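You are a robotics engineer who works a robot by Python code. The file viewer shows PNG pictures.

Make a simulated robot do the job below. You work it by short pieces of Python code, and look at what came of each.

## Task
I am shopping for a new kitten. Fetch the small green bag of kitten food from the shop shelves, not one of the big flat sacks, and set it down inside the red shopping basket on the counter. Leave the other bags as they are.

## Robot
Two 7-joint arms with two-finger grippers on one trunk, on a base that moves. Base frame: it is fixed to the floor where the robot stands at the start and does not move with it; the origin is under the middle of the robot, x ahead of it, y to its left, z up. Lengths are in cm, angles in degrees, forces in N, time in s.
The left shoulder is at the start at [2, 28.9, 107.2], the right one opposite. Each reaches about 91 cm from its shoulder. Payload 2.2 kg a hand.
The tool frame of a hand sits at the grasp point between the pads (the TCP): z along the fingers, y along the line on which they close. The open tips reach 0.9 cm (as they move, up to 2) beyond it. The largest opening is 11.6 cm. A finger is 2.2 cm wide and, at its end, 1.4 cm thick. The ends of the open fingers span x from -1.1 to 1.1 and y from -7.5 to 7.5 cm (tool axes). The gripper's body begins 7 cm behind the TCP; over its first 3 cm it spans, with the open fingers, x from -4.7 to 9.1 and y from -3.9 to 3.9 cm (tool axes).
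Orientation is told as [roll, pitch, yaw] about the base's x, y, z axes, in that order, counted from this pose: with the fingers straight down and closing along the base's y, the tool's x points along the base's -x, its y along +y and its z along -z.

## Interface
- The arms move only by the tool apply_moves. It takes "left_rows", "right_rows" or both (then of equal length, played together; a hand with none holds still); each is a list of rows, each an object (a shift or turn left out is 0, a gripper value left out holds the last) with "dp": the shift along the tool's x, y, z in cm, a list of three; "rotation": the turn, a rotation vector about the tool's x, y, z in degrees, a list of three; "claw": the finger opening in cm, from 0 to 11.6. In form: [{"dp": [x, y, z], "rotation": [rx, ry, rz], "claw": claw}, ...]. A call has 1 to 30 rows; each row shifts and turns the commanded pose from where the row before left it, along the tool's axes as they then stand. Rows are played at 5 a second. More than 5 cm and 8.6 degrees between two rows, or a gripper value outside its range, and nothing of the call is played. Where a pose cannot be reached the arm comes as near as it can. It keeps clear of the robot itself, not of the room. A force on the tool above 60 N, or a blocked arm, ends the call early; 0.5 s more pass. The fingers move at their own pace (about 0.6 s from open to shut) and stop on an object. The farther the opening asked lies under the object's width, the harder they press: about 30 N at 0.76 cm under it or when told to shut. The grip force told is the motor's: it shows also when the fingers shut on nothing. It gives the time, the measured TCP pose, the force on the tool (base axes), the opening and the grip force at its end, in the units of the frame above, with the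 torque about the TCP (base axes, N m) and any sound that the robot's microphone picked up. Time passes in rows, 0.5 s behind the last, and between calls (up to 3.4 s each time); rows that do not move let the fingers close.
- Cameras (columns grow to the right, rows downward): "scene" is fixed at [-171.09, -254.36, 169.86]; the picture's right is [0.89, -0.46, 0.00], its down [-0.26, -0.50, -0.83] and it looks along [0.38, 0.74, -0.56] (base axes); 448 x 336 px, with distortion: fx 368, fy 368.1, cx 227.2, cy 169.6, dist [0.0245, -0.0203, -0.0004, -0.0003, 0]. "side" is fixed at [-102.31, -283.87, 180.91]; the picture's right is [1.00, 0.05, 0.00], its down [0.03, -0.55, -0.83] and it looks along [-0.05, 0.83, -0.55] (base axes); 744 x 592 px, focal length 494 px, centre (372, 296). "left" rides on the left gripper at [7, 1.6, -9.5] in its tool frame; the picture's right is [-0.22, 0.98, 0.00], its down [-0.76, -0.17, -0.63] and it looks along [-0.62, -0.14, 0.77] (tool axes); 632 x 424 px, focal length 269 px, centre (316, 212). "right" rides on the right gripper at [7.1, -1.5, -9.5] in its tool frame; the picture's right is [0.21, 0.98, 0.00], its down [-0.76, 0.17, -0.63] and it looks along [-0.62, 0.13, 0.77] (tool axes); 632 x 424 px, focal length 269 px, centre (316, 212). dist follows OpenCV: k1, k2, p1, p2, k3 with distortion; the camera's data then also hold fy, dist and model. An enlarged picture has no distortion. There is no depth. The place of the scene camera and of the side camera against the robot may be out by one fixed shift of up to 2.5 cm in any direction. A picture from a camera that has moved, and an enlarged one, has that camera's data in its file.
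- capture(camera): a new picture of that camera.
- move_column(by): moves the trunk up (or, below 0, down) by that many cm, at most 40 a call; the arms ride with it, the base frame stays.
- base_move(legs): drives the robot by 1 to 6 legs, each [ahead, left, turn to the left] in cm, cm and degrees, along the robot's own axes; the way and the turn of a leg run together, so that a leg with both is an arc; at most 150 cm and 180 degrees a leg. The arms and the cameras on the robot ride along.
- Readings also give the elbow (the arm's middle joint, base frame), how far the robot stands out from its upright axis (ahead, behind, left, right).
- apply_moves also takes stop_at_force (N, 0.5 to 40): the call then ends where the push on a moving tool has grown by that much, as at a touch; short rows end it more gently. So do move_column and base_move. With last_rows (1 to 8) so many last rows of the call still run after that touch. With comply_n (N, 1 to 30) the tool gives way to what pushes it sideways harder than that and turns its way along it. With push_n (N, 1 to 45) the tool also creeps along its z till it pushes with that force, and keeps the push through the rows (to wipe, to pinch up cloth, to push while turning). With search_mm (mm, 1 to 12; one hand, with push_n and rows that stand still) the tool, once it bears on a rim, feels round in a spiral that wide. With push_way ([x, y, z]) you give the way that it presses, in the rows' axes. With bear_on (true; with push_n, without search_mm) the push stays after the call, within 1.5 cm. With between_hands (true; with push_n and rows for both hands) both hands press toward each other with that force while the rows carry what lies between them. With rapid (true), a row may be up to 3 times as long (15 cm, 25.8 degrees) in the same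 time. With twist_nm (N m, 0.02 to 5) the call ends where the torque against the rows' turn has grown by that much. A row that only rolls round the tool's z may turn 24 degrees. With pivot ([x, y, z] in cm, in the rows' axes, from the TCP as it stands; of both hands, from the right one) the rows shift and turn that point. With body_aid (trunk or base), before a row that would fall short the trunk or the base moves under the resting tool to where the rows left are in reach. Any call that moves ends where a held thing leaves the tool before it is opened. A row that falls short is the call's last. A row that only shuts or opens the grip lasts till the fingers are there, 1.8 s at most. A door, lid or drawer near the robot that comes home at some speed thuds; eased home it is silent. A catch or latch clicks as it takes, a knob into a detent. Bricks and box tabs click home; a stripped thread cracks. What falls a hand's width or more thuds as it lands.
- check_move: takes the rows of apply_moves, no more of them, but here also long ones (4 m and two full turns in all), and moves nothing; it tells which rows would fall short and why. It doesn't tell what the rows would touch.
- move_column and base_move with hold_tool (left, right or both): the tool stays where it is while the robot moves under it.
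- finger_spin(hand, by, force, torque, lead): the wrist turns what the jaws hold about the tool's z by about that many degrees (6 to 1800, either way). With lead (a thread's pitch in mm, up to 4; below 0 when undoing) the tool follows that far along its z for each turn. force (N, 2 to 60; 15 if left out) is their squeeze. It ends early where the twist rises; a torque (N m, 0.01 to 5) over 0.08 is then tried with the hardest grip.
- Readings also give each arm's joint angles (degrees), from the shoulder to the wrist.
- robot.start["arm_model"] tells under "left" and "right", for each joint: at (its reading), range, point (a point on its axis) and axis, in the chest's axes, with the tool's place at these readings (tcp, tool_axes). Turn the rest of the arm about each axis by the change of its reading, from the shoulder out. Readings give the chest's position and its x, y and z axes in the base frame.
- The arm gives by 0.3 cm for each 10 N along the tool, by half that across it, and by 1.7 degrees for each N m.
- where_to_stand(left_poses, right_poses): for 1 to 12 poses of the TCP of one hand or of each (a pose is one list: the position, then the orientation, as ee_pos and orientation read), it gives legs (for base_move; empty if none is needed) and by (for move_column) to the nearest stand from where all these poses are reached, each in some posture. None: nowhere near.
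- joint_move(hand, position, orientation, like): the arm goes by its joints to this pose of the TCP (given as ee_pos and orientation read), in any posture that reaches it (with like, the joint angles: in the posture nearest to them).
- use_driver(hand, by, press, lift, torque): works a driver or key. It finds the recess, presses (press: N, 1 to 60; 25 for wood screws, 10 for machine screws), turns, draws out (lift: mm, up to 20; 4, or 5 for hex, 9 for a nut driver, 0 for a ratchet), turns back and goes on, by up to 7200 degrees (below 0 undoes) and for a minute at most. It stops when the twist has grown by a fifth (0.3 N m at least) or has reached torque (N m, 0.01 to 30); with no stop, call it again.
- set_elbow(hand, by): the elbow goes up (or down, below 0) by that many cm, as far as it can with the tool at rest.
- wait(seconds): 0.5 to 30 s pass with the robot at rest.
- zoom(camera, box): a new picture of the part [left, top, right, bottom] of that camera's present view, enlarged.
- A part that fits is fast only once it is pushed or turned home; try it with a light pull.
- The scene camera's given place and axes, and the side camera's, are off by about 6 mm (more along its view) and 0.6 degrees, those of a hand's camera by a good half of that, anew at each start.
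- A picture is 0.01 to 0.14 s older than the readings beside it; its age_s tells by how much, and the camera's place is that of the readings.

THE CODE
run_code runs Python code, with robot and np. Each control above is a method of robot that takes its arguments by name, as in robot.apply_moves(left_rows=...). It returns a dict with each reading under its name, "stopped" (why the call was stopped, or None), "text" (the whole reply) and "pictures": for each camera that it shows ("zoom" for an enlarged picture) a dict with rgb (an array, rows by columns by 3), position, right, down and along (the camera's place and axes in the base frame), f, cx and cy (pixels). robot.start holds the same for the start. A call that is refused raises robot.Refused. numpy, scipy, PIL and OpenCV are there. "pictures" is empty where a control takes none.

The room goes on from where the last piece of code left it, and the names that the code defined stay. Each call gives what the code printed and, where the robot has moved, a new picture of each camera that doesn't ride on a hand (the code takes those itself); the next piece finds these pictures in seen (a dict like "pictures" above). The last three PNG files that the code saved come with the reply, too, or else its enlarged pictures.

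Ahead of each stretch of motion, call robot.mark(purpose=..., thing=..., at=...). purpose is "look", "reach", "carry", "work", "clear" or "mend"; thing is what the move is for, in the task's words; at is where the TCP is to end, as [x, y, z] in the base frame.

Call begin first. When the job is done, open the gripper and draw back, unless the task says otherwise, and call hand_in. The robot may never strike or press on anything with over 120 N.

Request:
begin()

```text
The code runs in /workdir/runs/start0.
time: 0.0
left_ee_pos: [47.41, 0.58, 77.22]
left_orientation: [0.0, 0.0, 0.2]
left_force: [0.3, -0.2, 0.5]
left_torque: [0.0, -0.01, -0.01]
left_opening: 11.43
left_grip_force: 0.1
left_joint angles: [113.6, -3.2, 44.9, 90.5, -58.4, -47.9, 71.5]
left_elbow: [36.09, 24.43, 119.75]
right_ee_pos: [38.8, -39.18, 79.95]
right_orientation: [0.2, 0.0, 0.1]
right_force: [0.6, 0.3, -0.6]
right_torque: [0.01, 0.01, -0.02]
right_opening: 11.42
right_grip_force: 0.1
right_joint angles: [139.8, 7.6, -13.7, 124.4, 12.8, -15.0, -27.7]
right_elbow: [27.39, -34.02, 132.73]
trunk travel left (down, up): [-21.5, 27.5]
robot x, y, heading: [0.08, -0.21, 0.3]
stands out: [52.4, 27.5, 35.3, 46.8]
chest position: [0.52, -0.22, 107.14]
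chest axes: [[1.0, 0.0, -0.0043], [0.0, 1.0, 0.0018], [0.0043, -0.0018, 1.0]]
at 0 s; pictures: scene, side
```

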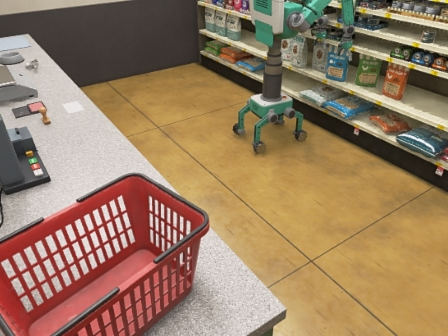

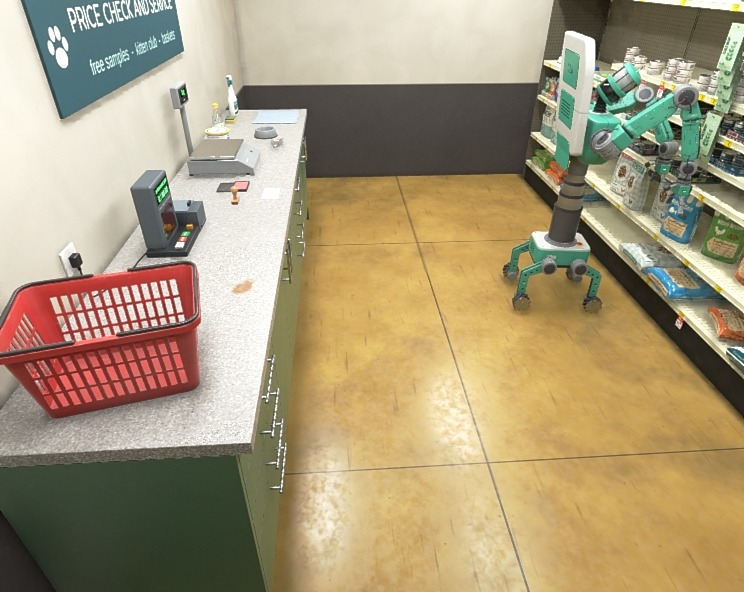

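```python
from PIL import Image
print(robot.start.keys())
for k,v in robot.start['pictures'].items():
    print(k,{a:b for a,b in v.items() if a!='rgb'})
z1=robot.zoom(camera='scene',box=[300,20,448,131])
z2=robot.zoom(camera='side',box=[594,150,744,300])
print(z1['text'])
print(robot.start['arm_model'])
```

```text
dict_keys(['stopped', 'text', 'time', 'left_ee_pos', 'left_orientation', 'left_force', 'left_torque', 'left_opening', 'left_grip_force', 'left_joint angles', 'left_elbow', 'right_ee_pos', 'right_orientation', 'right_force', 'right_torque', 'right_opening', 'right_grip_force', 'right_joint angles', 'right_elbow', 'trunk travel left (down, up)', 'robot x, y, heading', 'stands out', 'chest position', 'chest axes', 'pictures', 'arm_model'])
scene {'position': array([-171.09, -254.36,  169.86]), 'right': array([ 0.8892, -0.4576,  0.    ]), 'down': array([-0.2572, -0.4999, -0.827 ]), 'along': array([ 0.3784,  0.7354, -0.5622]), 'f': 368.0, 'cx': 227.2, 'cy': 169.6, 'fy': 368.1, 'dist': array([ 0.0245, -0.0203, -0.0004, -0.0003,  0.    ]), 'model': 'radial', 'age_s': 0.104}
right {'position': array([ 31.78, -40.91,  89.34]), 'right': array([-0.2133,  0.977 ,  0.0022]), 'down': array([0.7556, 0.1636, 0.6342]), 'along': array([ 0.6193,  0.137 , -0.7731]), 'f': 268.9, 'cx': 316.0, 'cy': 212.0, 'age_s': 0.121}
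left {'position': array([40.44,  2.31, 86.91]), 'right': array([2.144e-01, 9.767e-01, 6.000e-04]), 'down': array([ 0.757 , -0.1665,  0.6319]), 'along': array([ 0.6172, -0.135 , -0.7751]), 'f': 268.9, 'cx': 316.0, 'cy': 212.0, 'age_s': 0.115}
side {'position': array([-102.31, -283.87,  180.91]), 'right': array([0.9985, 0.0545, 0.    ]), 'down': array([ 0.0302, -0.5534, -0.8324]), 'along': array([-0.0453,  0.8311, -0.5542]), 'f': 493.8, 'cx': 372.0, 'cy': 296.0, 'age_s': 0.107}
3.01 times; it has an f, cx and cy of its own
{'left': {'at': [113.58, -3.19, 44.89, 90.53, -58.36, -47.9, 71.51], 'range': [[-66.0, 170.0], [-23.0, 147.0], [-147.0, 147.0], [2.0, 144.0], [-164.0, 164.0], [-115.0, 115.0], [-172.0, 172.0]], 'point': [[1.54, 21.76, 0.07], [1.54, 29.05, 0.06], [11.52, 28.46, 4.46], [35.57, 24.85, 12.67], [41.04, 17.07, 6.74], [46.56, 0.96, -8.48], [46.61, 0.94, -13.98]], 'axis': [[0.0, -1.0, 0.0018], [-0.4039, 0.0017, 0.9148], [-0.9134, 0.0549, -0.4033], [0.3211, 0.7062, -0.631], [-0.2418, 0.7054, 0.6663], [-0.948, -0.3182, -0.0072], [-0.0085, 0.0029, 1.0]], 'slides': [False, False, False, False, False, False, False], 'tcp': [46.74, 0.9, -29.24], 'tool_axes': [[-1.0, -0.0011, -0.0085], [-0.0011, 1.0, -0.0029], [0.0085, -0.0029, -1.0]]}, 'right': {'at': [139.83, 7.56, -13.73, 124.4, 12.83, -15.04, -27.69], 'range': [[-66.0, 170.0], [-23.0, 147.0], [-147.0, 147.0], [2.0, 144.0], [-164.0, 164.0], [-115.0, 115.0], [-172.0, 172.0]], 'point': [[1.54, -21.37, 0.15], [1.54, -28.66, 0.16], [8.49, -30.08, 8.47], [26.97, -34.14, 25.82], [32.46, -36.2, 16.28], [37.91, -38.98, -5.73], [37.96, -38.98, -11.23]], 'axis': [[0.0, -1.0, 0.0018], [0.7668, -0.0012, -0.6418], [0.6363, -0.1302, 0.7604], [0.2641, 0.9629, -0.0561], [0.2387, -0.1216, -0.9635], [-0.4651, -0.8853, -0.0035], [0.0093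, -0.0009, -1.0]], 'slides': [False, False, False, False, False, False, False], 'tcp': [38.1, -39.0, -26.5], 'tool_axes': [[-1.0, 0.0005, -0.0093], [0.0005, 1.0, -0.0009], [0.0093, -0.0009, -1.0]]}}
at 0 s; pictures: 002_zoom.png, 003_zoom.png
```

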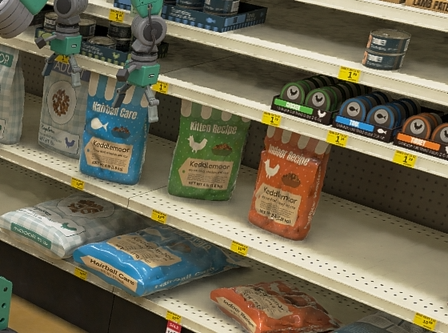

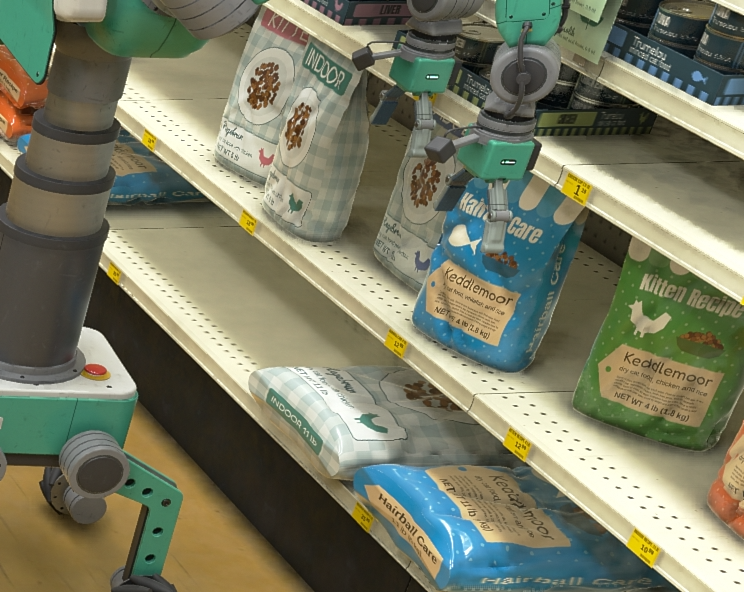

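```python
def save(p,name,s=1):
    im=Image.fromarray(np.asarray(p['rgb']).astype(np.uint8))
    if s!=1: im=im.resize((int(im.width*s),int(im.height*s)),Image.LANCZOS)
    im.save(name)
zs=robot.zoom(camera='scene',box=[335,38,410,94])['pictures']['zoom']
zd=robot.zoom(camera='side',box=[664,190,744,280])['pictures']['zoom']
save(zs,'a.png',2);save(zd,'b.png')
P=robot.start['pictures']
Image.fromarray(np.vstack([P['left']['rgb'],P['right']['rgb']]).astype(np.uint8)).save('c.png')
for z in (zs,zd): print({a:b for a,b in z.items() if a!='rgb'},z['rgb'].shape)
```

```text
{'position': array([-171.09, -254.36,  169.86]), 'right': array([ 0.8892, -0.4576,  0.    ]), 'down': array([-0.2572, -0.4999, -0.827 ]), 'along': array([ 0.3784,  0.7354, -0.5622]), 'f': 2193.7, 'cx': -638.1, 'cy': 780.5, 'age_s': 0.104} (333, 448, 3)
{'position': array([-102.31, -283.87,  180.91]), 'right': array([0.9985, 0.0545, 0.    ]), 'down': array([ 0.0302, -0.5534, -0.8324]), 'along': array([-0.0453,  0.8311, -0.5542]), 'f': 3248.2, 'cx': -1702.9, 'cy': 697.2, 'age_s': 0.107} (592, 744, 3)
at 0 s; pictures: a.png, b.png, c.png
```

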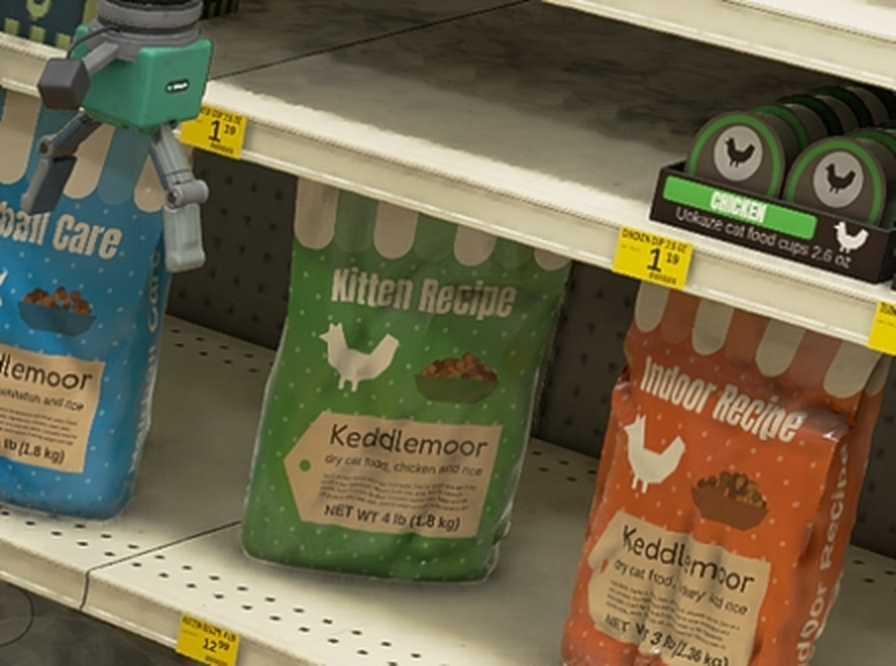

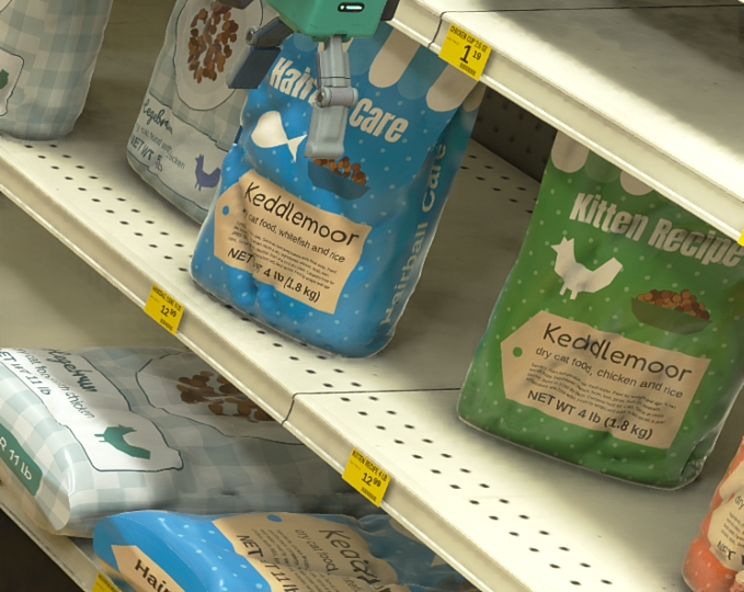

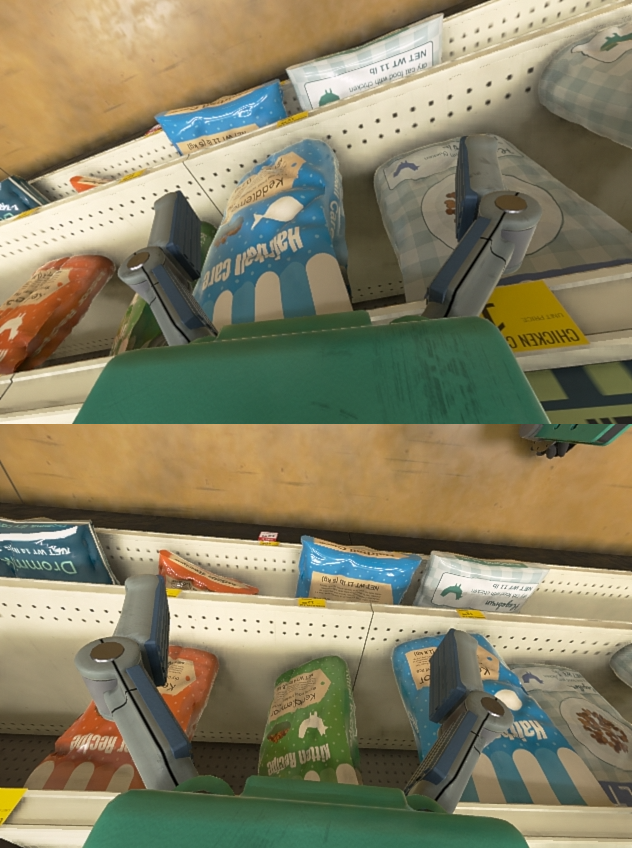

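```python
import cv2
def ray(p,u,v):
    x=(u-p['cx'])/p['f']; y=(v-p['cy'])/p.get('fy',p['f'])
    if 'dist' in p and p['dist'] is not None:
        K=np.array([[p['f'],0,p['cx']],[0,p.get('fy',p['f']),p['cy']],[0,0,1]])
        x,y=cv2.undistortPoints(np.array([[[u,v]]],float),K,np.array(p['dist']))[0,0]
    d=np.array(p['right'])*x+np.array(p['down'])*y+np.array(p['along'])
    return np.array(p['position'],float),d/np.linalg.norm(d)
def tri(*obs):
    A=np.zeros((3,3));b=np.zeros(3);R=[]
    for p,u,v in obs:
        o,d=ray(p,u,v);M=np.eye(3)-np.outer(d,d);A+=M;b+=M@o;R.append((o,M))
    X=np.linalg.solve(A,b)
    return X.round(1),[round(float(np.linalg.norm(M@(X-o))),2) for o,M in R]
def onz(p,u,v,z):
    o,d=ray(p,u,v);return (o+d*(z-o[2])/d[2]).round(1)
def proj(p,X):
    r=np.array(X,float)-p['position'];z=r@p['along']
    return np.array([p['cx']+p['f']*(r@p['right'])/z,p['cy']+p.get('fy',p['f'])*(r@p['down'])/z])
zr=robot.zoom(camera='right',box=[200,160,470,400])['pictures']['zoom']
save(zr,'a.png',2)
print({a:b for a,b in zr.items() if a!='rgb'},zr['rgb'].shape)
r0=robot.capture(camera='right')['pictures']['right']; save(r0,'b.png',2)
l0=robot.capture(camera='left')['pictures']['left']; save(l0,'c.png',2)
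```

```text
{'position': array([ 31.78, -40.91,  89.34]), 'right': array([-0.2133,  0.977 ,  0.0022]), 'down': array([0.7556, 0.1636, 0.6342]), 'along': array([ 0.6193,  0.137 , -0.7731]), 'f': 475.1, 'cx': 282.4, 'cy': 91.9, 'age_s': 0.121} (424, 632, 3)
at 0 s; pictures: a.png, b.png, c.png
```

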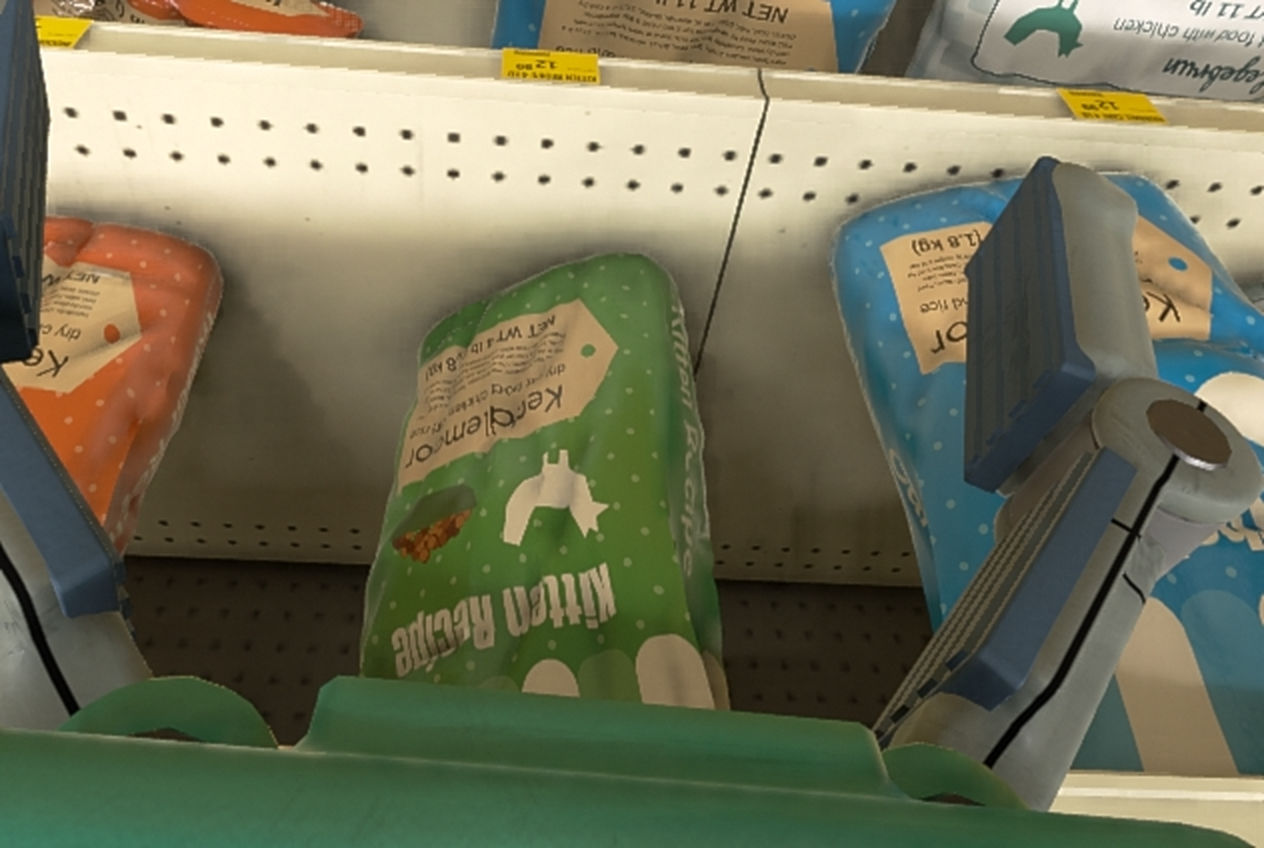

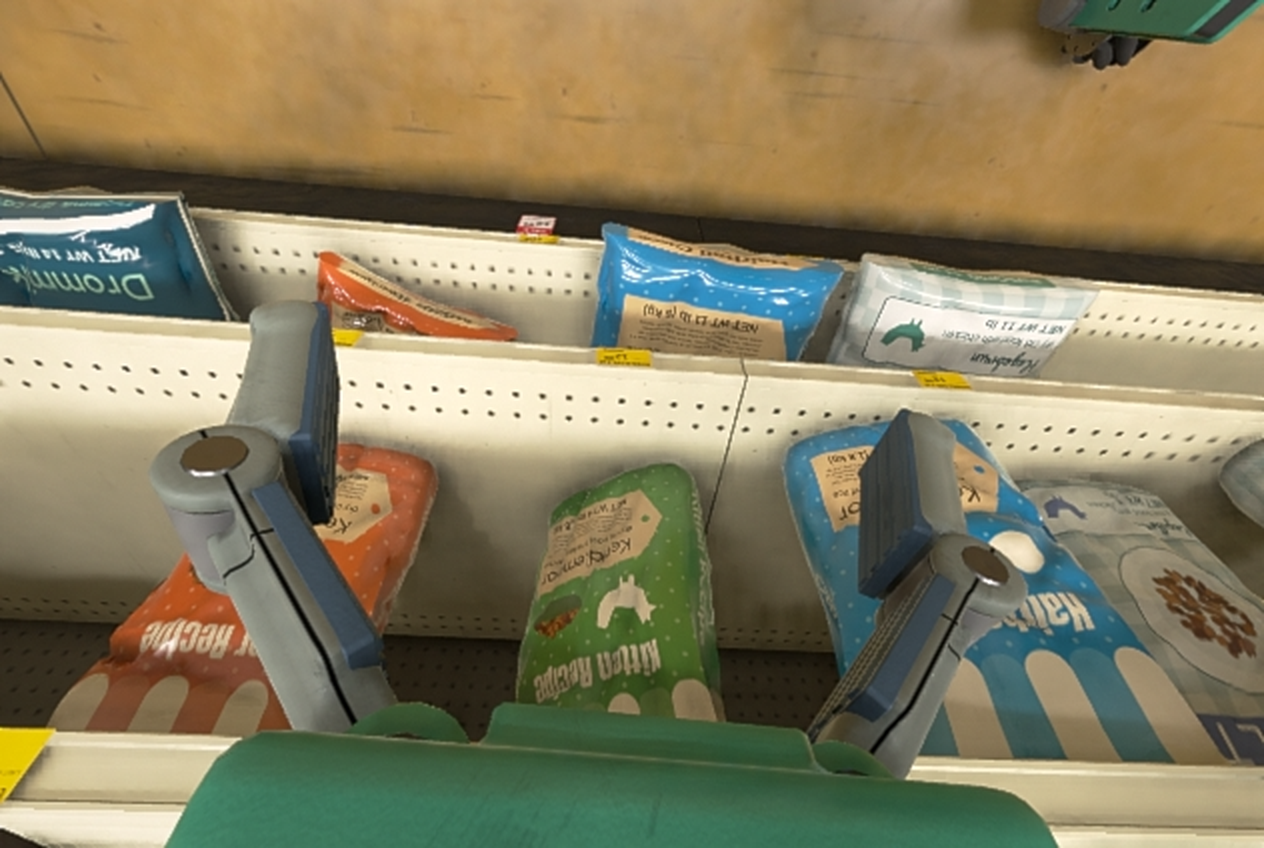

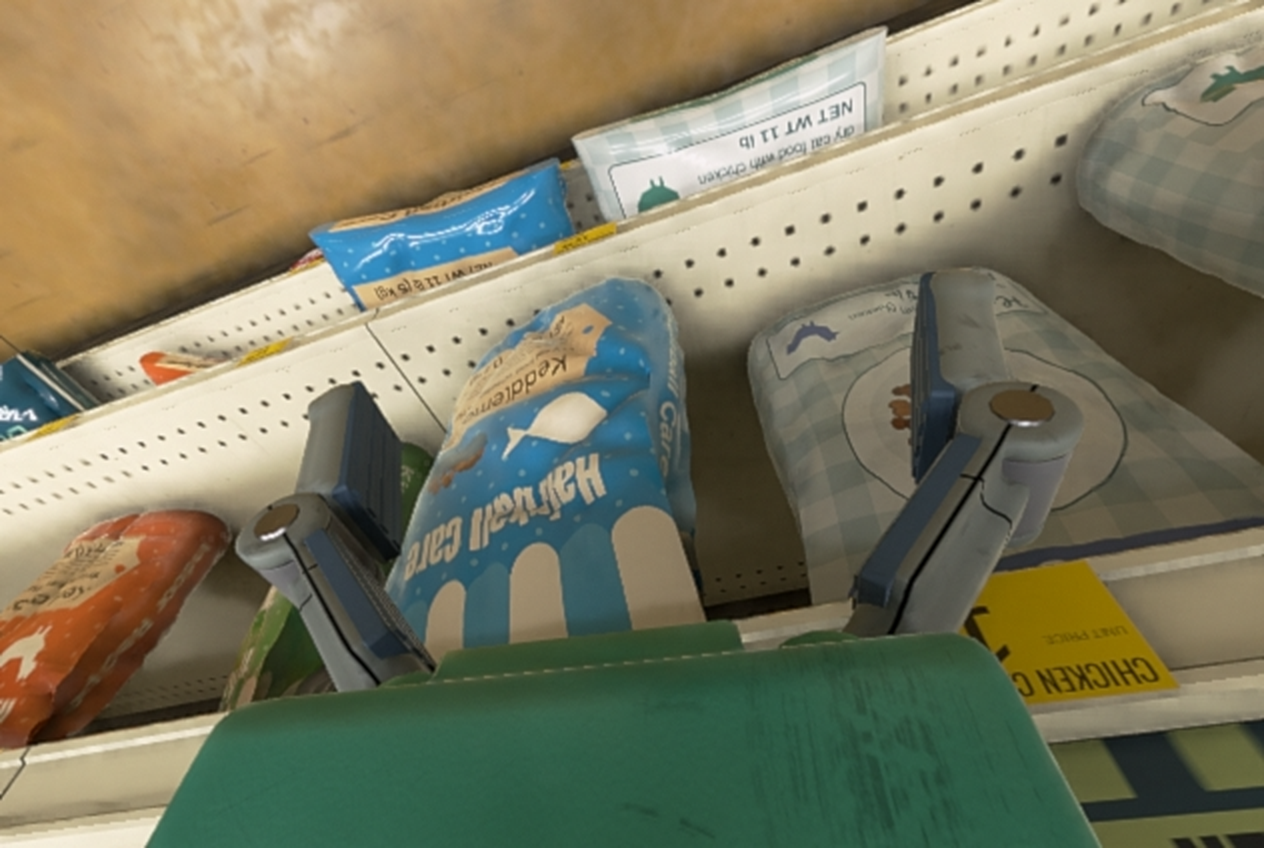

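```python
F={'hole':((518,352),(305,465),(587,351)),
'seam':((296,394),(89,572),(767,98)),
'beak':((553,254),(319,338),(609,507)),
'tail':((620,262),(398,340),(505,543)),
'tagTR':((712,358),(503,427),(398,487)),
'tagBR':((675,456),(484,543),(420,366)),
'tagBL':((503,394),(304,512),(579,299)),
'sc1':((566,174),(313,250),(664,634)),
'sc2':((635,196),(472,265),(548,659)),
'price':((353,450),(183,614),(599,84))}
for k,(a,b,c) in F.items():
    A=(zd,*a);B=(zs,b[0]/2,b[1]/2);C=(zr,c[0]/2,c[1]/2)
    print(k,tri(A,B,C),tri(A,C),tri(B,C))
print('seam hands',tri((zr,767/2,98/2),(l0,366/2,323/2)))
print('price hands',tri((r0,915/2,371/2),(l0,555/2,243/2)))
z3=robot.zoom(camera='side',box=[640,90,744,220])['pictures']['zoom'];save(z3,'a.png',1.5)
z4=robot.zoom(camera='scene',box=[0,160,230,336])['pictures']['zoom'];save(z4,'b.png',2)
z5=robot.zoom(camera='side',box=[0,240,260,470])['pictures']['zoom'];save(z5,'c.png',1.5)
```

```text
hole (array([ 71.1, -31.7,  55.2]), [1.3, 1.94, 0.82]) (array([ 71. , -30.9,  54.1]), [0.39, 0.39]) (array([ 72. , -31.5,  55.3]), [1.32, 1.32])
seam (array([ 58.2, -25.1,  47.3]), [1.11, 1.94, 1.24]) (array([ 58.6, -23.5,  45.5]), [0.06, 0.06]) (array([ 58.2, -25.4,  48.2]), [1.51, 1.51])
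beak (array([ 71.3, -30.7,  64.1]), [1.61, 1.87, 0.6]) (array([ 71.2, -30. ,  63.1]), [0.74, 0.74]) (array([ 72.9, -30.1,  64.1]), [1.07, 1.07])
tail (array([ 74. , -35.2,  65.1]), [1.41, 1.84, 0.61]) (array([ 73.4, -34.7,  64.6]), [0.54, 0.54]) (array([ 76. , -34.6,  64.8]), [1.03, 1.03])
tagTR (array([ 80.5, -40.5,  59.2]), [1.18, 1.97, 0.85]) (array([ 79.9, -40. ,  58.5]), [0.22, 0.22]) (array([ 81.9, -40.2,  59. ]), [1.34, 1.34])
tagBR (array([ 81.1, -40.4,  50.2]), [1.18, 2.26, 1.14]) (array([ 80.7, -39.7,  49.2]), [0.1, 0.1]) (array([ 82.1, -40.2,  50.2]), [1.67, 1.67])
tagBL (array([ 71. , -32.3,  51.6]), [1.45, 2.25, 1.02]) (array([ 71. , -31.3,  50.3]), [0.36, 0.36]) (array([ 71.8, -32.2,  52. ]), [1.58, 1.58])
sc1 (array([ 71.2, -28.5,  70. ]), [1.45, 1.78, 0.63]) (array([ 70.7, -28. ,  69.4]), [0.65, 0.65]) (array([ 73.9, -27.2,  69.6]), [0.94, 0.94])
sc2 (array([ 76.6, -33.7,  69.7]), [3.29, 4.84, 1.85]) (array([ 73.8, -32.5,  69.5]), [0.63, 0.63]) (array([ 86.6, -30.2,  66.5]), [1.94, 1.94])
price (array([ 59.5, -33.8,  46.7]), [1.29, 2.0, 1.0]) (array([ 59.6, -32.7,  45.2]), [0.19, 0.19]) (array([ 59.7, -33.9,  47.4]), [1.43, 1.43])
seam hands (array([ 57.3, -24.1,  47. ]), [0.31, 0.31])
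price hands (array([54.7, -7. , 44.8]), [0.13, 0.13])
at 0 s; pictures: a.png, b.png, c.png
```

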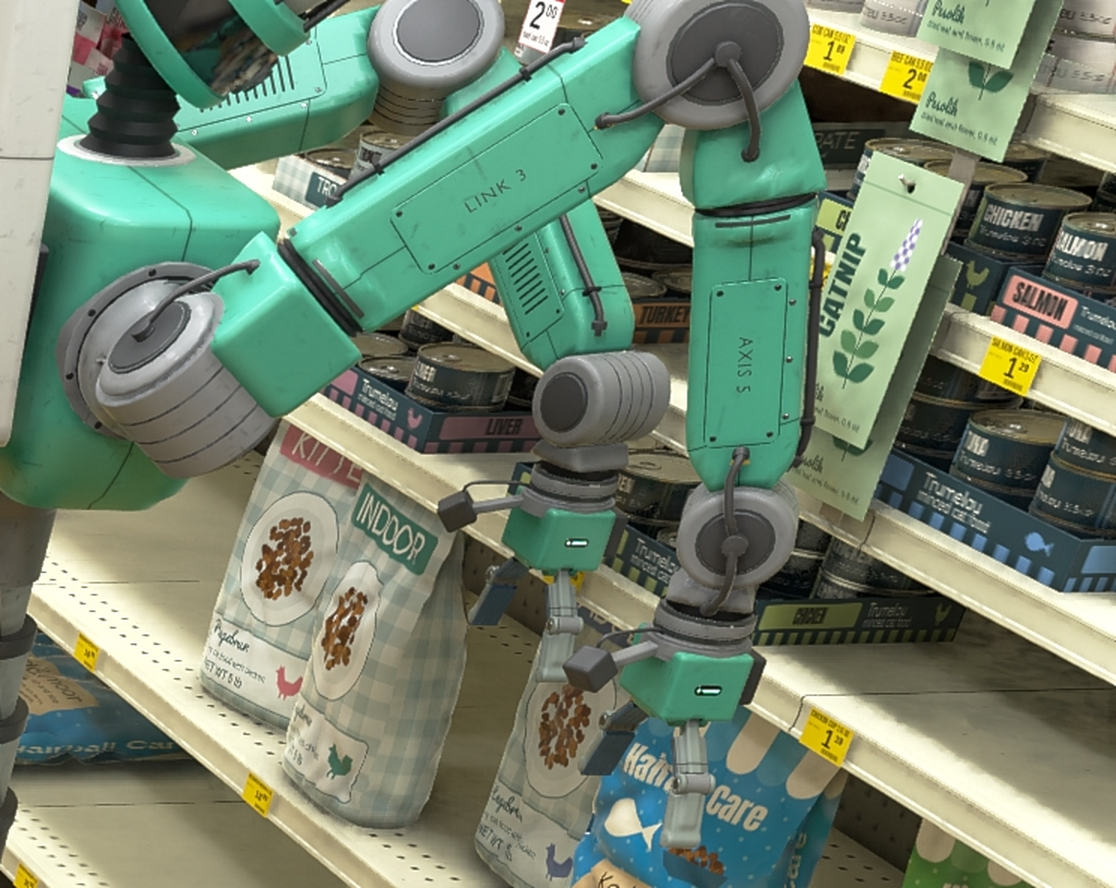

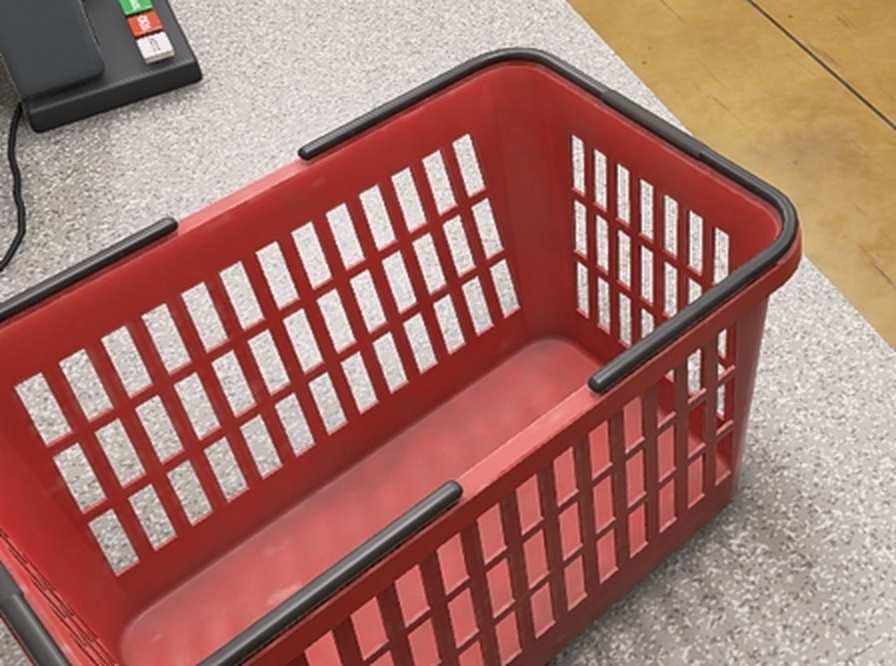

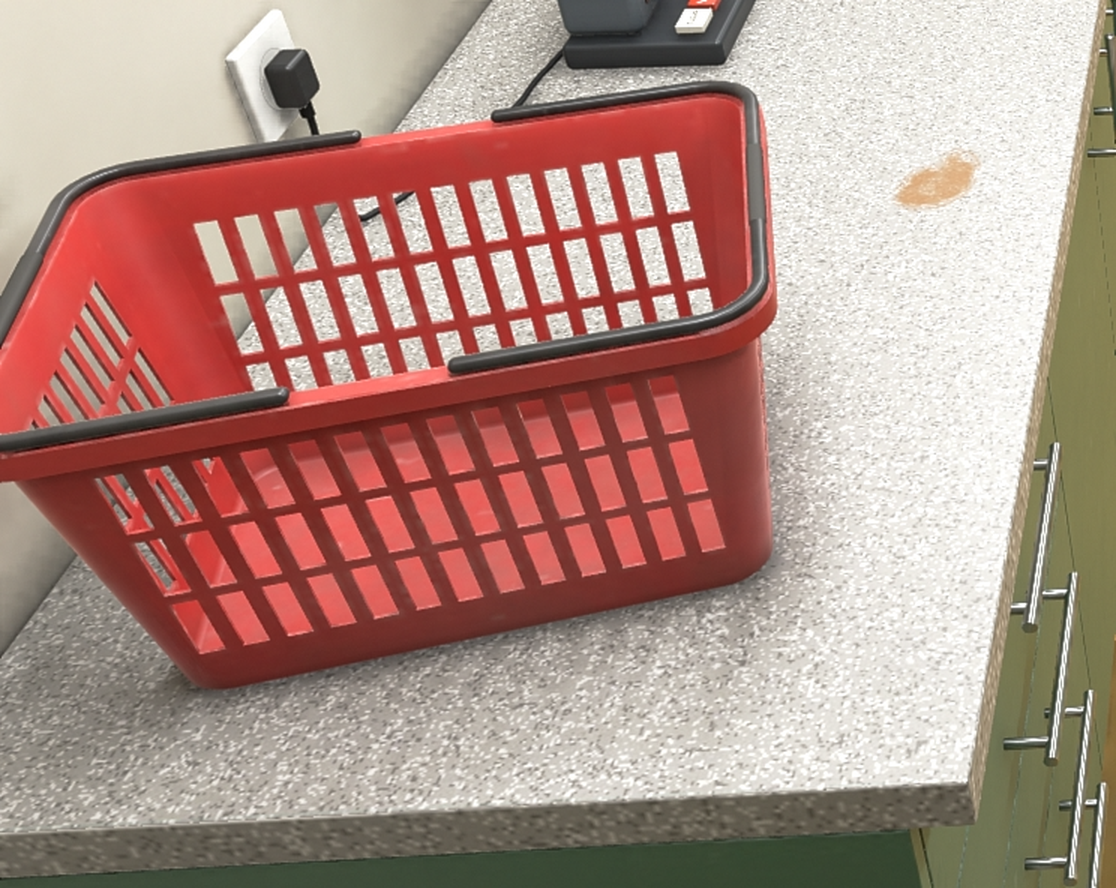

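```python
B={'farR':((303,154),(495,117)),'farL':((175,225),(358,135)),'nearR':((595,385),(452,366)),'nearL':((458,490),(286,396)),
'slotTR':((470,133),(677,152)),'slotTL':((15,386),(193,224)),'gripA':((606,92),(754,143)),'gripB':((704,156),(757,220)),'key':((153,46),(694,19))}
for k,(a,b) in B.items(): print(k,tri((z4,a[0]/2,a[1]/2),(z5,b[0]/1.5,b[1]/1.5)))
print('corner',tri((P['scene'],286,309),(z5,968/1.5,783/1.5)))
# shelf front edge
for uv in [(0,322),(370,349),(745,375),(1100,400),(1264,410)]: print('front',onz(r0,uv[0]/2,uv[1]/2,46.5))
for uv in [(0,618),(400,636),(720,647),(830,651)]: print('back',onz(r0,uv[0]/2,uv[1]/2,46.5))
# floor lines
for uv in [(398,177),(416,242),(488,462),(527,590),(305,246),(286,474),(744,449)]: print('floor',onz(P['side'],*uv,0))
for uv in [(458,415),(470,430),(570,465),(680,489),(700,478)]: print('green base',onz(zd,*uv,46))
for uv in [(192,275),(250,315),(350,357),(380,350),(395,335)]: print('blue base',onz(zd,*uv,46))
for uv in [(420,340),(450,312),(600,255),(650,257),(680,290)]: print('green base r',onz(zr,uv[0]/2,uv[1]/2,48))
for uv in [(835,240),(860,210),(1140,175)]: print('blue base r',onz(zr,uv[0]/2,uv[1]/2,48))
for uv in [(50,218),(190,240),(220,270)]: print('orange base r',onz(zr,uv[0]/2,uv[1]/2,48))
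```

```text
farR (array([-171.3, -177.7,  115.3]), [0.45, 0.45])
farL (array([-179. , -181.1,  115.5]), [0.63, 0.63])
nearR (array([-161.1, -204.4,  115.5]), [0.4, 0.4])
nearL (array([-168.8, -207.5,  115.5]), [0.48, 0.48])
slotTR (array([-160.9, -175. ,  111.2]), [0.42, 0.42])
slotTL (array([-188.5, -186.2,  111.6]), [0.53, 0.53])
gripA (array([-152.6, -180.5,  115.6]), [0.45, 0.45])
gripB (array([-149.3, -189.5,  115.5]), [0.54, 0.54])
key (array([-181.4, -127.4,   95.8]), [0.53, 0.53])
corner (array([-133.4, -212. ,   92.3]), [0.28, 0.28])
front [ 66.5 -90.7  46.5]
front [ 62.5 -58.9  46.5]
front [ 57.9 -24.   46.5]
front [53.2 11.6 46.5]
front [50.8 28.8 46.5]
back [ 121.3 -115.5   46.5]
back [114.3 -58.9  46.5]
back [107.2 -10.3  46.5]
back [104.8   7.1  46.5]
floor [-102.3  211.     0. ]
floor [-86.5  66.3   0. ]
floor [ -59.1 -141.2    0. ]
floor [ -53.  -194.5    0. ]
floor [-173.1   54.8    0. ]
floor [-146.4 -152.1    0. ]
floor [  57.2 -127.8    0. ]
green base [ 70.2 -27.6  46. ]
green base [ 69.9 -30.3  46. ]
green base [ 75.3 -36.   46. ]
green base [ 82.3 -39.7  46. ]
green base [ 85.  -37.7  46. ]
blue base [59.  -1.1 46. ]
blue base [60.8 -9.2 46. ]
blue base [ 66.  -17.1  46. ]
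blue base [ 69.3 -15.6  46. ]
blue base [ 72.  -12.5  46. ]
green base r [ 79.7 -40.   48. ]
green base r [ 76.7 -38.4  48. ]
green base r [ 69.8 -30.3  48. ]
green base r [ 69.4 -27.4  48. ]
green base r [ 71.7 -24.8  48. ]
blue base r [ 65.7 -17.   48. ]
blue base r [ 63.2 -16.5  48. ]
blue base r [57.5 -2.3 48. ]
orange base r [ 73.7 -62.2  48. ]
orange base r [ 73.8 -54.3  48. ]
orange base r [ 75.9 -52.6  48. ]
at 0 s; pictures: none, as the robot has not moved
```

```python
th=np.radians(7.5);N=np.array([np.cos(th),np.sin(th),0]);T=np.array([-np.sin(th),np.cos(th),0]);Z=np.array([0,0,1.])
def line2(*obs):
    A=np.zeros((2,2));b=np.zeros(2);R=[]
    for p,u,v in obs:
        o,d=ray(p,u,v);o=np.array([o@N,o[2]]);d=np.array([d@N,d[2]]);d/=np.linalg.norm(d)
        M=np.eye(2)-np.outer(d,d);A+=M;b+=M@o;R.append((o,M))
    X=np.linalg.solve(A,b);return X.round(1),[round(float(np.linalg.norm(M@(X-o))),2) for o,M in R]
print('upper shelf lower edge',line2((r0,100/2,733/2),(r0,1200/2,766/2),(l0,100/2,730/2),(l0,800/2,610/2),(zd,555,130),(zd,700,217),(zs,400/2,203/2)))
print('upper shelf top edge',line2((r0,100/2,803/2),(r0,1200/2,828/2),(l0,1200/2,672/2),(zd,555,85),(zd,700,170),(zs,400/2,167/2)))
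print('own shelf top edge',line2((zr,767/2,98/2),(l0,366/2,323/2),(zd,296,394)))
for p in [(70,-28.5),(82.3,-40),(66,-17),(74,-53)]: print(p,np.array([*p,0])@N,np.array([*p,0])@T)
z6=robot.zoom(camera='side',box=[600,145,720,250])['pictures']['zoom'];save(z6,'a.png',1.5)
z7=robot.zoom(camera='left',box=[60,190,260,380])['pictures']['zoom'];save(z7,'b.png',2)
z8=robot.zoom(camera='scene',box=[190,0,300,83])['pictures']['zoom'];save(z8,'c.png',2)
```

```text
upper shelf lower edge (array([47.4, 82.2]), [0.36, 0.37, 0.34, 0.55, 0.65, 0.47, 0.96])
upper shelf top edge (array([49.1, 83.7]), [0.33, 0.36, 0.05, 0.23, 0.07, 1.05])
own shelf top edge (array([53.7, 46.7]), [0.4, 0.25, 0.18])
(70, -28.5) 65.68114381789526 -37.39301200455721
(82.3, -40) 76.37486440226253 -50.40010007466266
(66, -17) 63.21641558293061 -25.46929132987818
(74, -53) 66.44903155399923 -62.20551587709576
at 0 s; pictures: a.png, b.png, c.png
```

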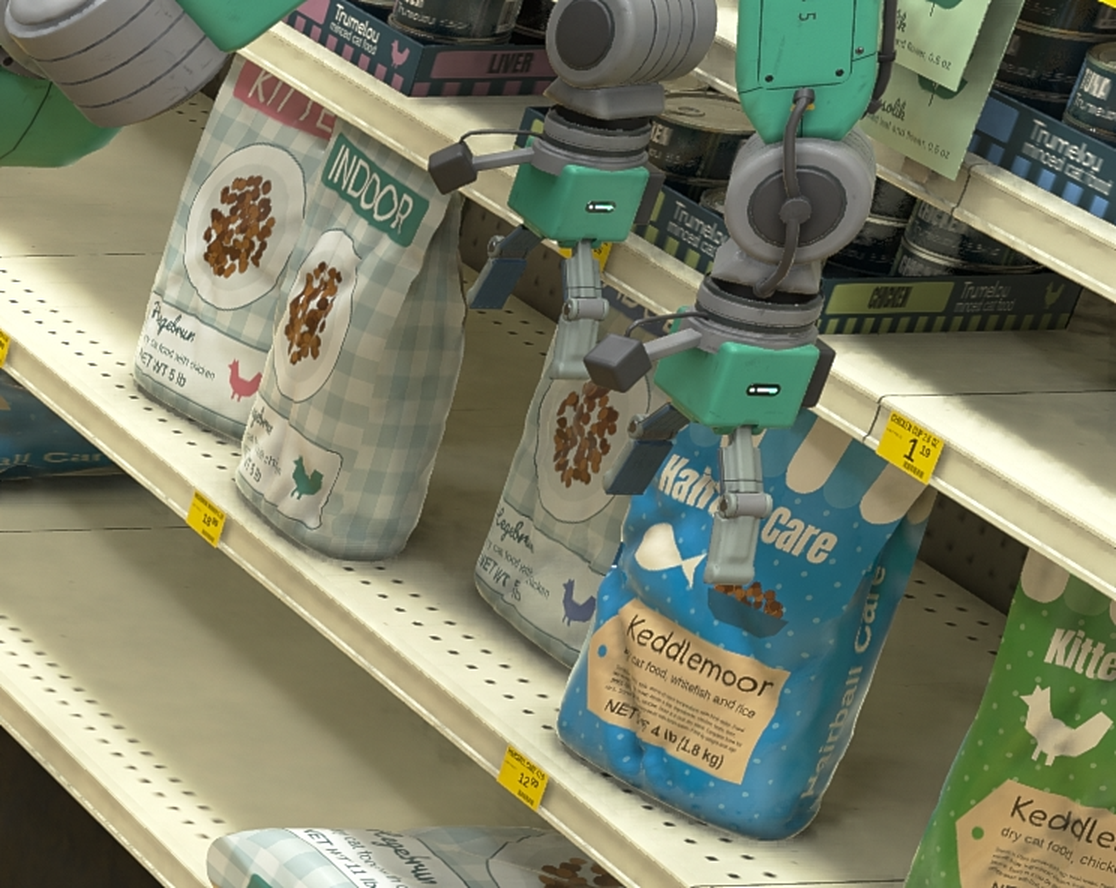

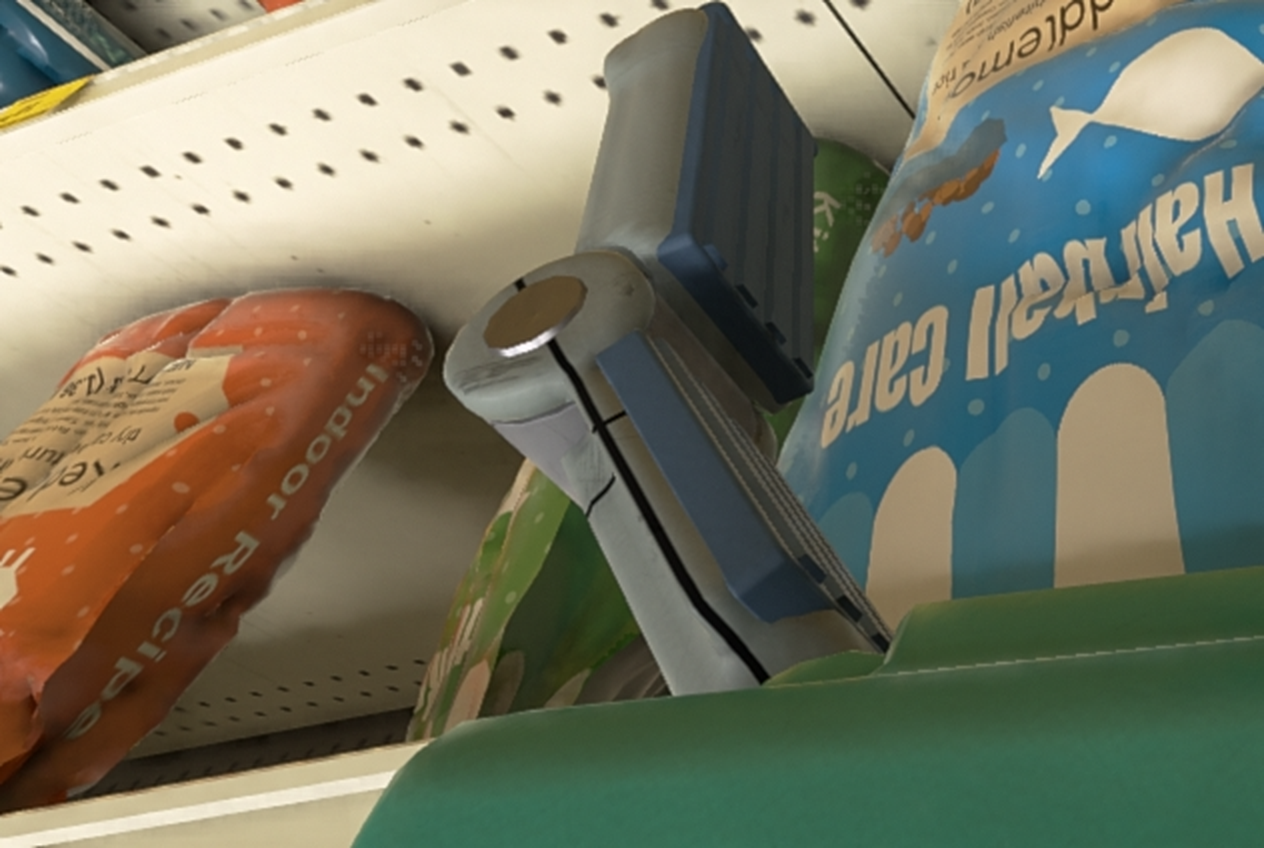

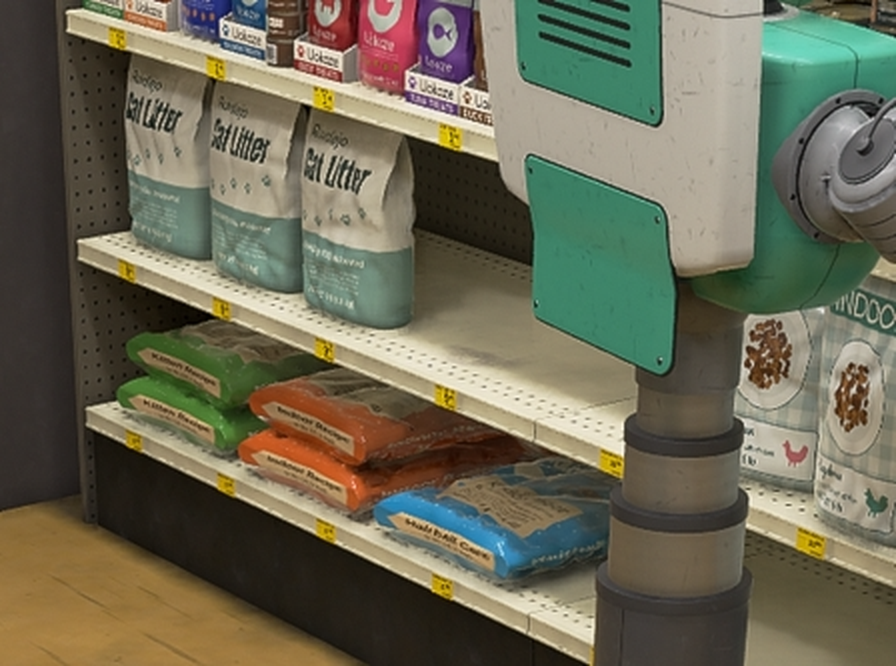

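```python
def onplane(p,u,v,n,c):
    o,d=ray(p,u,v);return (o+d*(c-o@n)/(d@n))
s=onz(zd,296,394,46.5);print(s,s@N,s@T)
for nm,(p,u,v) in {'upper seam top':(z6,882/1.5,396/1.5),'upper seam bottom':(z6,861/1.5,443/1.5),'third top':(z6,970/1.5,164/1.5),'third bottom':(z6,953/1.5,215/1.5),'own bottom':(zd,284,429)}.items():
    X=onplane(p,u,v,T,s@T);print(nm,X.round(1),(X@N).round(1))
for p,u,v in [(r0,50,366),(r0,600,383),(l0,50,365),(l0,400,305),(zd,555,130),(zs,200,101)]:
    print([onplane(p,u,v,N,c).round(1) for c in (52.5,)])
X,_=tri((zs,613/2,270/2),(r0,54/2,729/2));print(X,X@N,_)
```

```text
[ 57.4 -25.4  46.5] 53.5935697604674 -32.67490291232574
upper seam top [ 57.5 -25.4  81.5] 53.7
upper seam bottom [ 57.3 -25.4  78.3] 53.5
third top [ 57.4 -25.4  96.3] 53.6
third bottom [ 57.5 -25.4  93.1] 53.7
own bottom [ 57.6 -25.4  43. ] 53.8
[array([ 60.5, -57.7,  80. ])]
[array([54.1, -8.5, 80. ])]
[array([ 55.5, -19.2,  79.4])]
[array([52.5,  3.7, 79.8])]
[array([ 58.5, -42.5,  78.7])]
[array([ 59.2, -47.8,  81.5])]
[ 64.2 -61.5  79.5] 55.62339927866546 [0.68, 0.68]
at 0 s; pictures: none, as the robot has not moved
```

```python
from scipy.spatial.transform import Rotation as Rot, Slerp
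R0=np.diag([-1.,1,-1])
def Rm(o): return Rot.from_euler('xyz',o,degrees=True).as_matrix()@R0
def ori(R): return Rot.from_matrix(R@R0).as_euler('xyz',degrees=True)
def rows_from(poses,p,R,claws=None):
    rows=[];p=np.array(p,float)
    for i,(q,S) in enumerate(poses):
        r={'dp':(R.T@(q-p)).tolist(),'rotation':Rot.from_matrix(R.T@S).as_rotvec(degrees=True).tolist()}
        if claws is not None and claws[i] is not None: r['claw']=float(claws[i])
        rows.append(r);p,R=q,S
    return rows
def path(way,n,ease=True):
    from scipy.interpolate import PchipInterpolator
    ps=np.array([w[0] for w in way],float);Rs=Rot.from_matrix([w[1] for w in way])
    L=[0]+[max(np.linalg.norm(ps[i+1]-ps[i]),np.degrees((Rs[i].inv()*Rs[i+1]).magnitude())*0.5,1e-3) for i in range(len(way)-1)]
    s=np.cumsum(L);s/=s[-1];t=np.arange(1,n+1)/n
    if ease:t=0.5-0.5*np.cos(np.pi*t)
    t=np.clip(t,0,1)
    return list(zip(PchipInterpolator(s,ps)(t),Slerp(s,Rs)(t).as_matrix()))
def cur(r): return np.array(r['right_ee_pos'],float),Rm(r['right_orientation'])
def show(r):
    for k in ['stopped','time','right_ee_pos','right_orientation','right_force','right_torque','right_opening','right_grip_force','right_joint angles','right_elbow','left_ee_pos','robot x, y, heading','chest position','trunk travel left (down, up)']: print(k,r.get(k))
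robot.mark(purpose='reach',thing='small green bag of kitten food',at=[46,-17.5,67])
r=robot.base_move(legs=[[-8,10,0]]);print(r['stopped'])
r=robot.move_column(by=-19);print(r['text'])
p,R=cur(r)
rowsA=rows_from(path([(p,R),(np.array([46,-17.5,67]),Rm([0,-55,-20]))],14),p,R)
print(robot.check_move(right_rows=rowsA)['text'])
```

```text
None
time: 4.8
left_ee_pos: [39.43, 10.28, 58.33]
left_orientation: [0.1, 0.0, -0.1]
left_force: [-0.3, -0.9, -0.5]
left_torque: [-0.03, 0.0, 0.02]
left_opening: 11.43
left_grip_force: 0.0
left_joint angles: [113.7, -3.2, 44.9, 90.4, -58.0, -48.1, 71.3]
left_elbow: [28.28, 34.03, 100.89]
right_ee_pos: [30.59, -29.69, 61.16]
right_orientation: [0.2, 0.0, 0.0]
right_force: [-0.2, -0.2, -0.2]
right_torque: [0.0, -0.03, -0.02]
right_opening: 11.42
right_grip_force: 0.1
right_joint angles: [140.1, 7.5, -13.9, 124.3, 12.8, -15.5, -27.8]
right_elbow: [19.13, -24.86, 113.62]
trunk travel left (down, up): [-2.5, 46.5]
robot x, y, heading: [-7.99, 9.83, 0.1]
stands out: [52.4, 30.8, 35.3, 46.9]
chest position: [-7.64, 9.46, 87.88]
chest axes: [[1.0, -0.0023, -0.0043], [0.0023, 1.0, 0.0019], [0.0043, -0.0019, 1.0]]
every row is in reach
at 5 s; pictures: scene, side
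```

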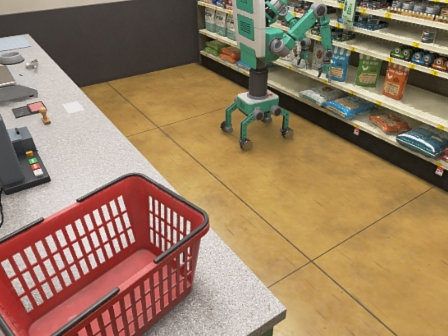

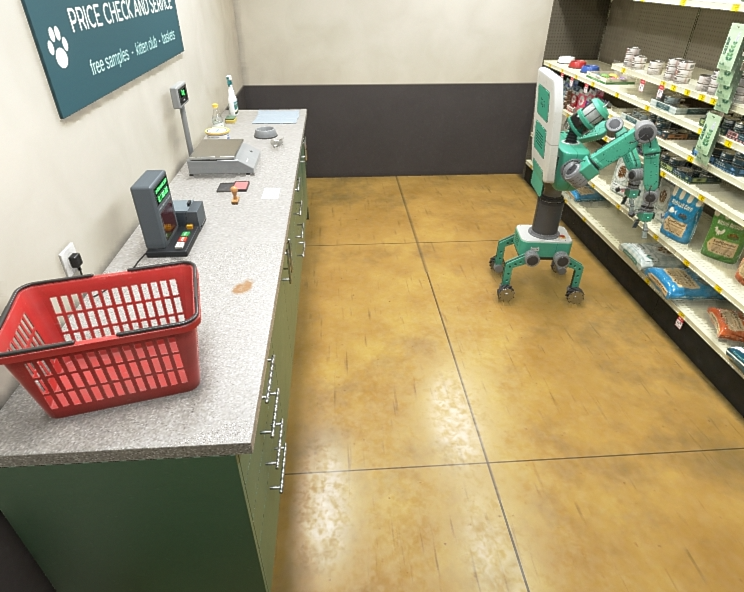

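```python
r=robot.apply_moves(right_rows=rowsA);show(r)
r1=robot.capture(camera='right')['pictures']['right']
def flip(p):
    q=dict(p);h,w=p['rgb'].shape[:2]
    q['rgb']=np.ascontiguousarray(p['rgb'][::-1,::-1]);q['right']=-np.array(p['right']);q['down']=-np.array(p['down']);q['cx']=w-p['cx'];q['cy']=h-p['cy'];return q
r1=flip(r1);save(r1,'a.png',2)
r1z=flip(robot.zoom(camera='right',box=[200,100,480,330])['pictures']['zoom']);save(r1z,'b.png',2)
print(r1['position'])
```

```text
stopped None
time 8.7
right_ee_pos [45.96, -17.43, 66.95]
right_orientation [-0.3, -54.7, -19.7]
right_force [-0.8, 0.3, 0.9]
right_torque [-0.02, -0.01, -0.01]
right_opening 11.42
right_grip_force 0.1
right_joint angles [136.4, -10.2, 7.8, 125.6, 36.1, 45.7, -5.4]
right_elbow [20.71, -12.01, 111.85]
left_ee_pos [39.4, 10.18, 58.41]
robot x, y, heading [-7.99, 9.83, 0.1]
chest position [-7.68, 9.68, 88.05]
trunk travel left (down, up) [-2.5, 46.5]
[ 34.35 -14.8   66.57]
at 9 s; pictures: scene, side, a.png, b.png
```

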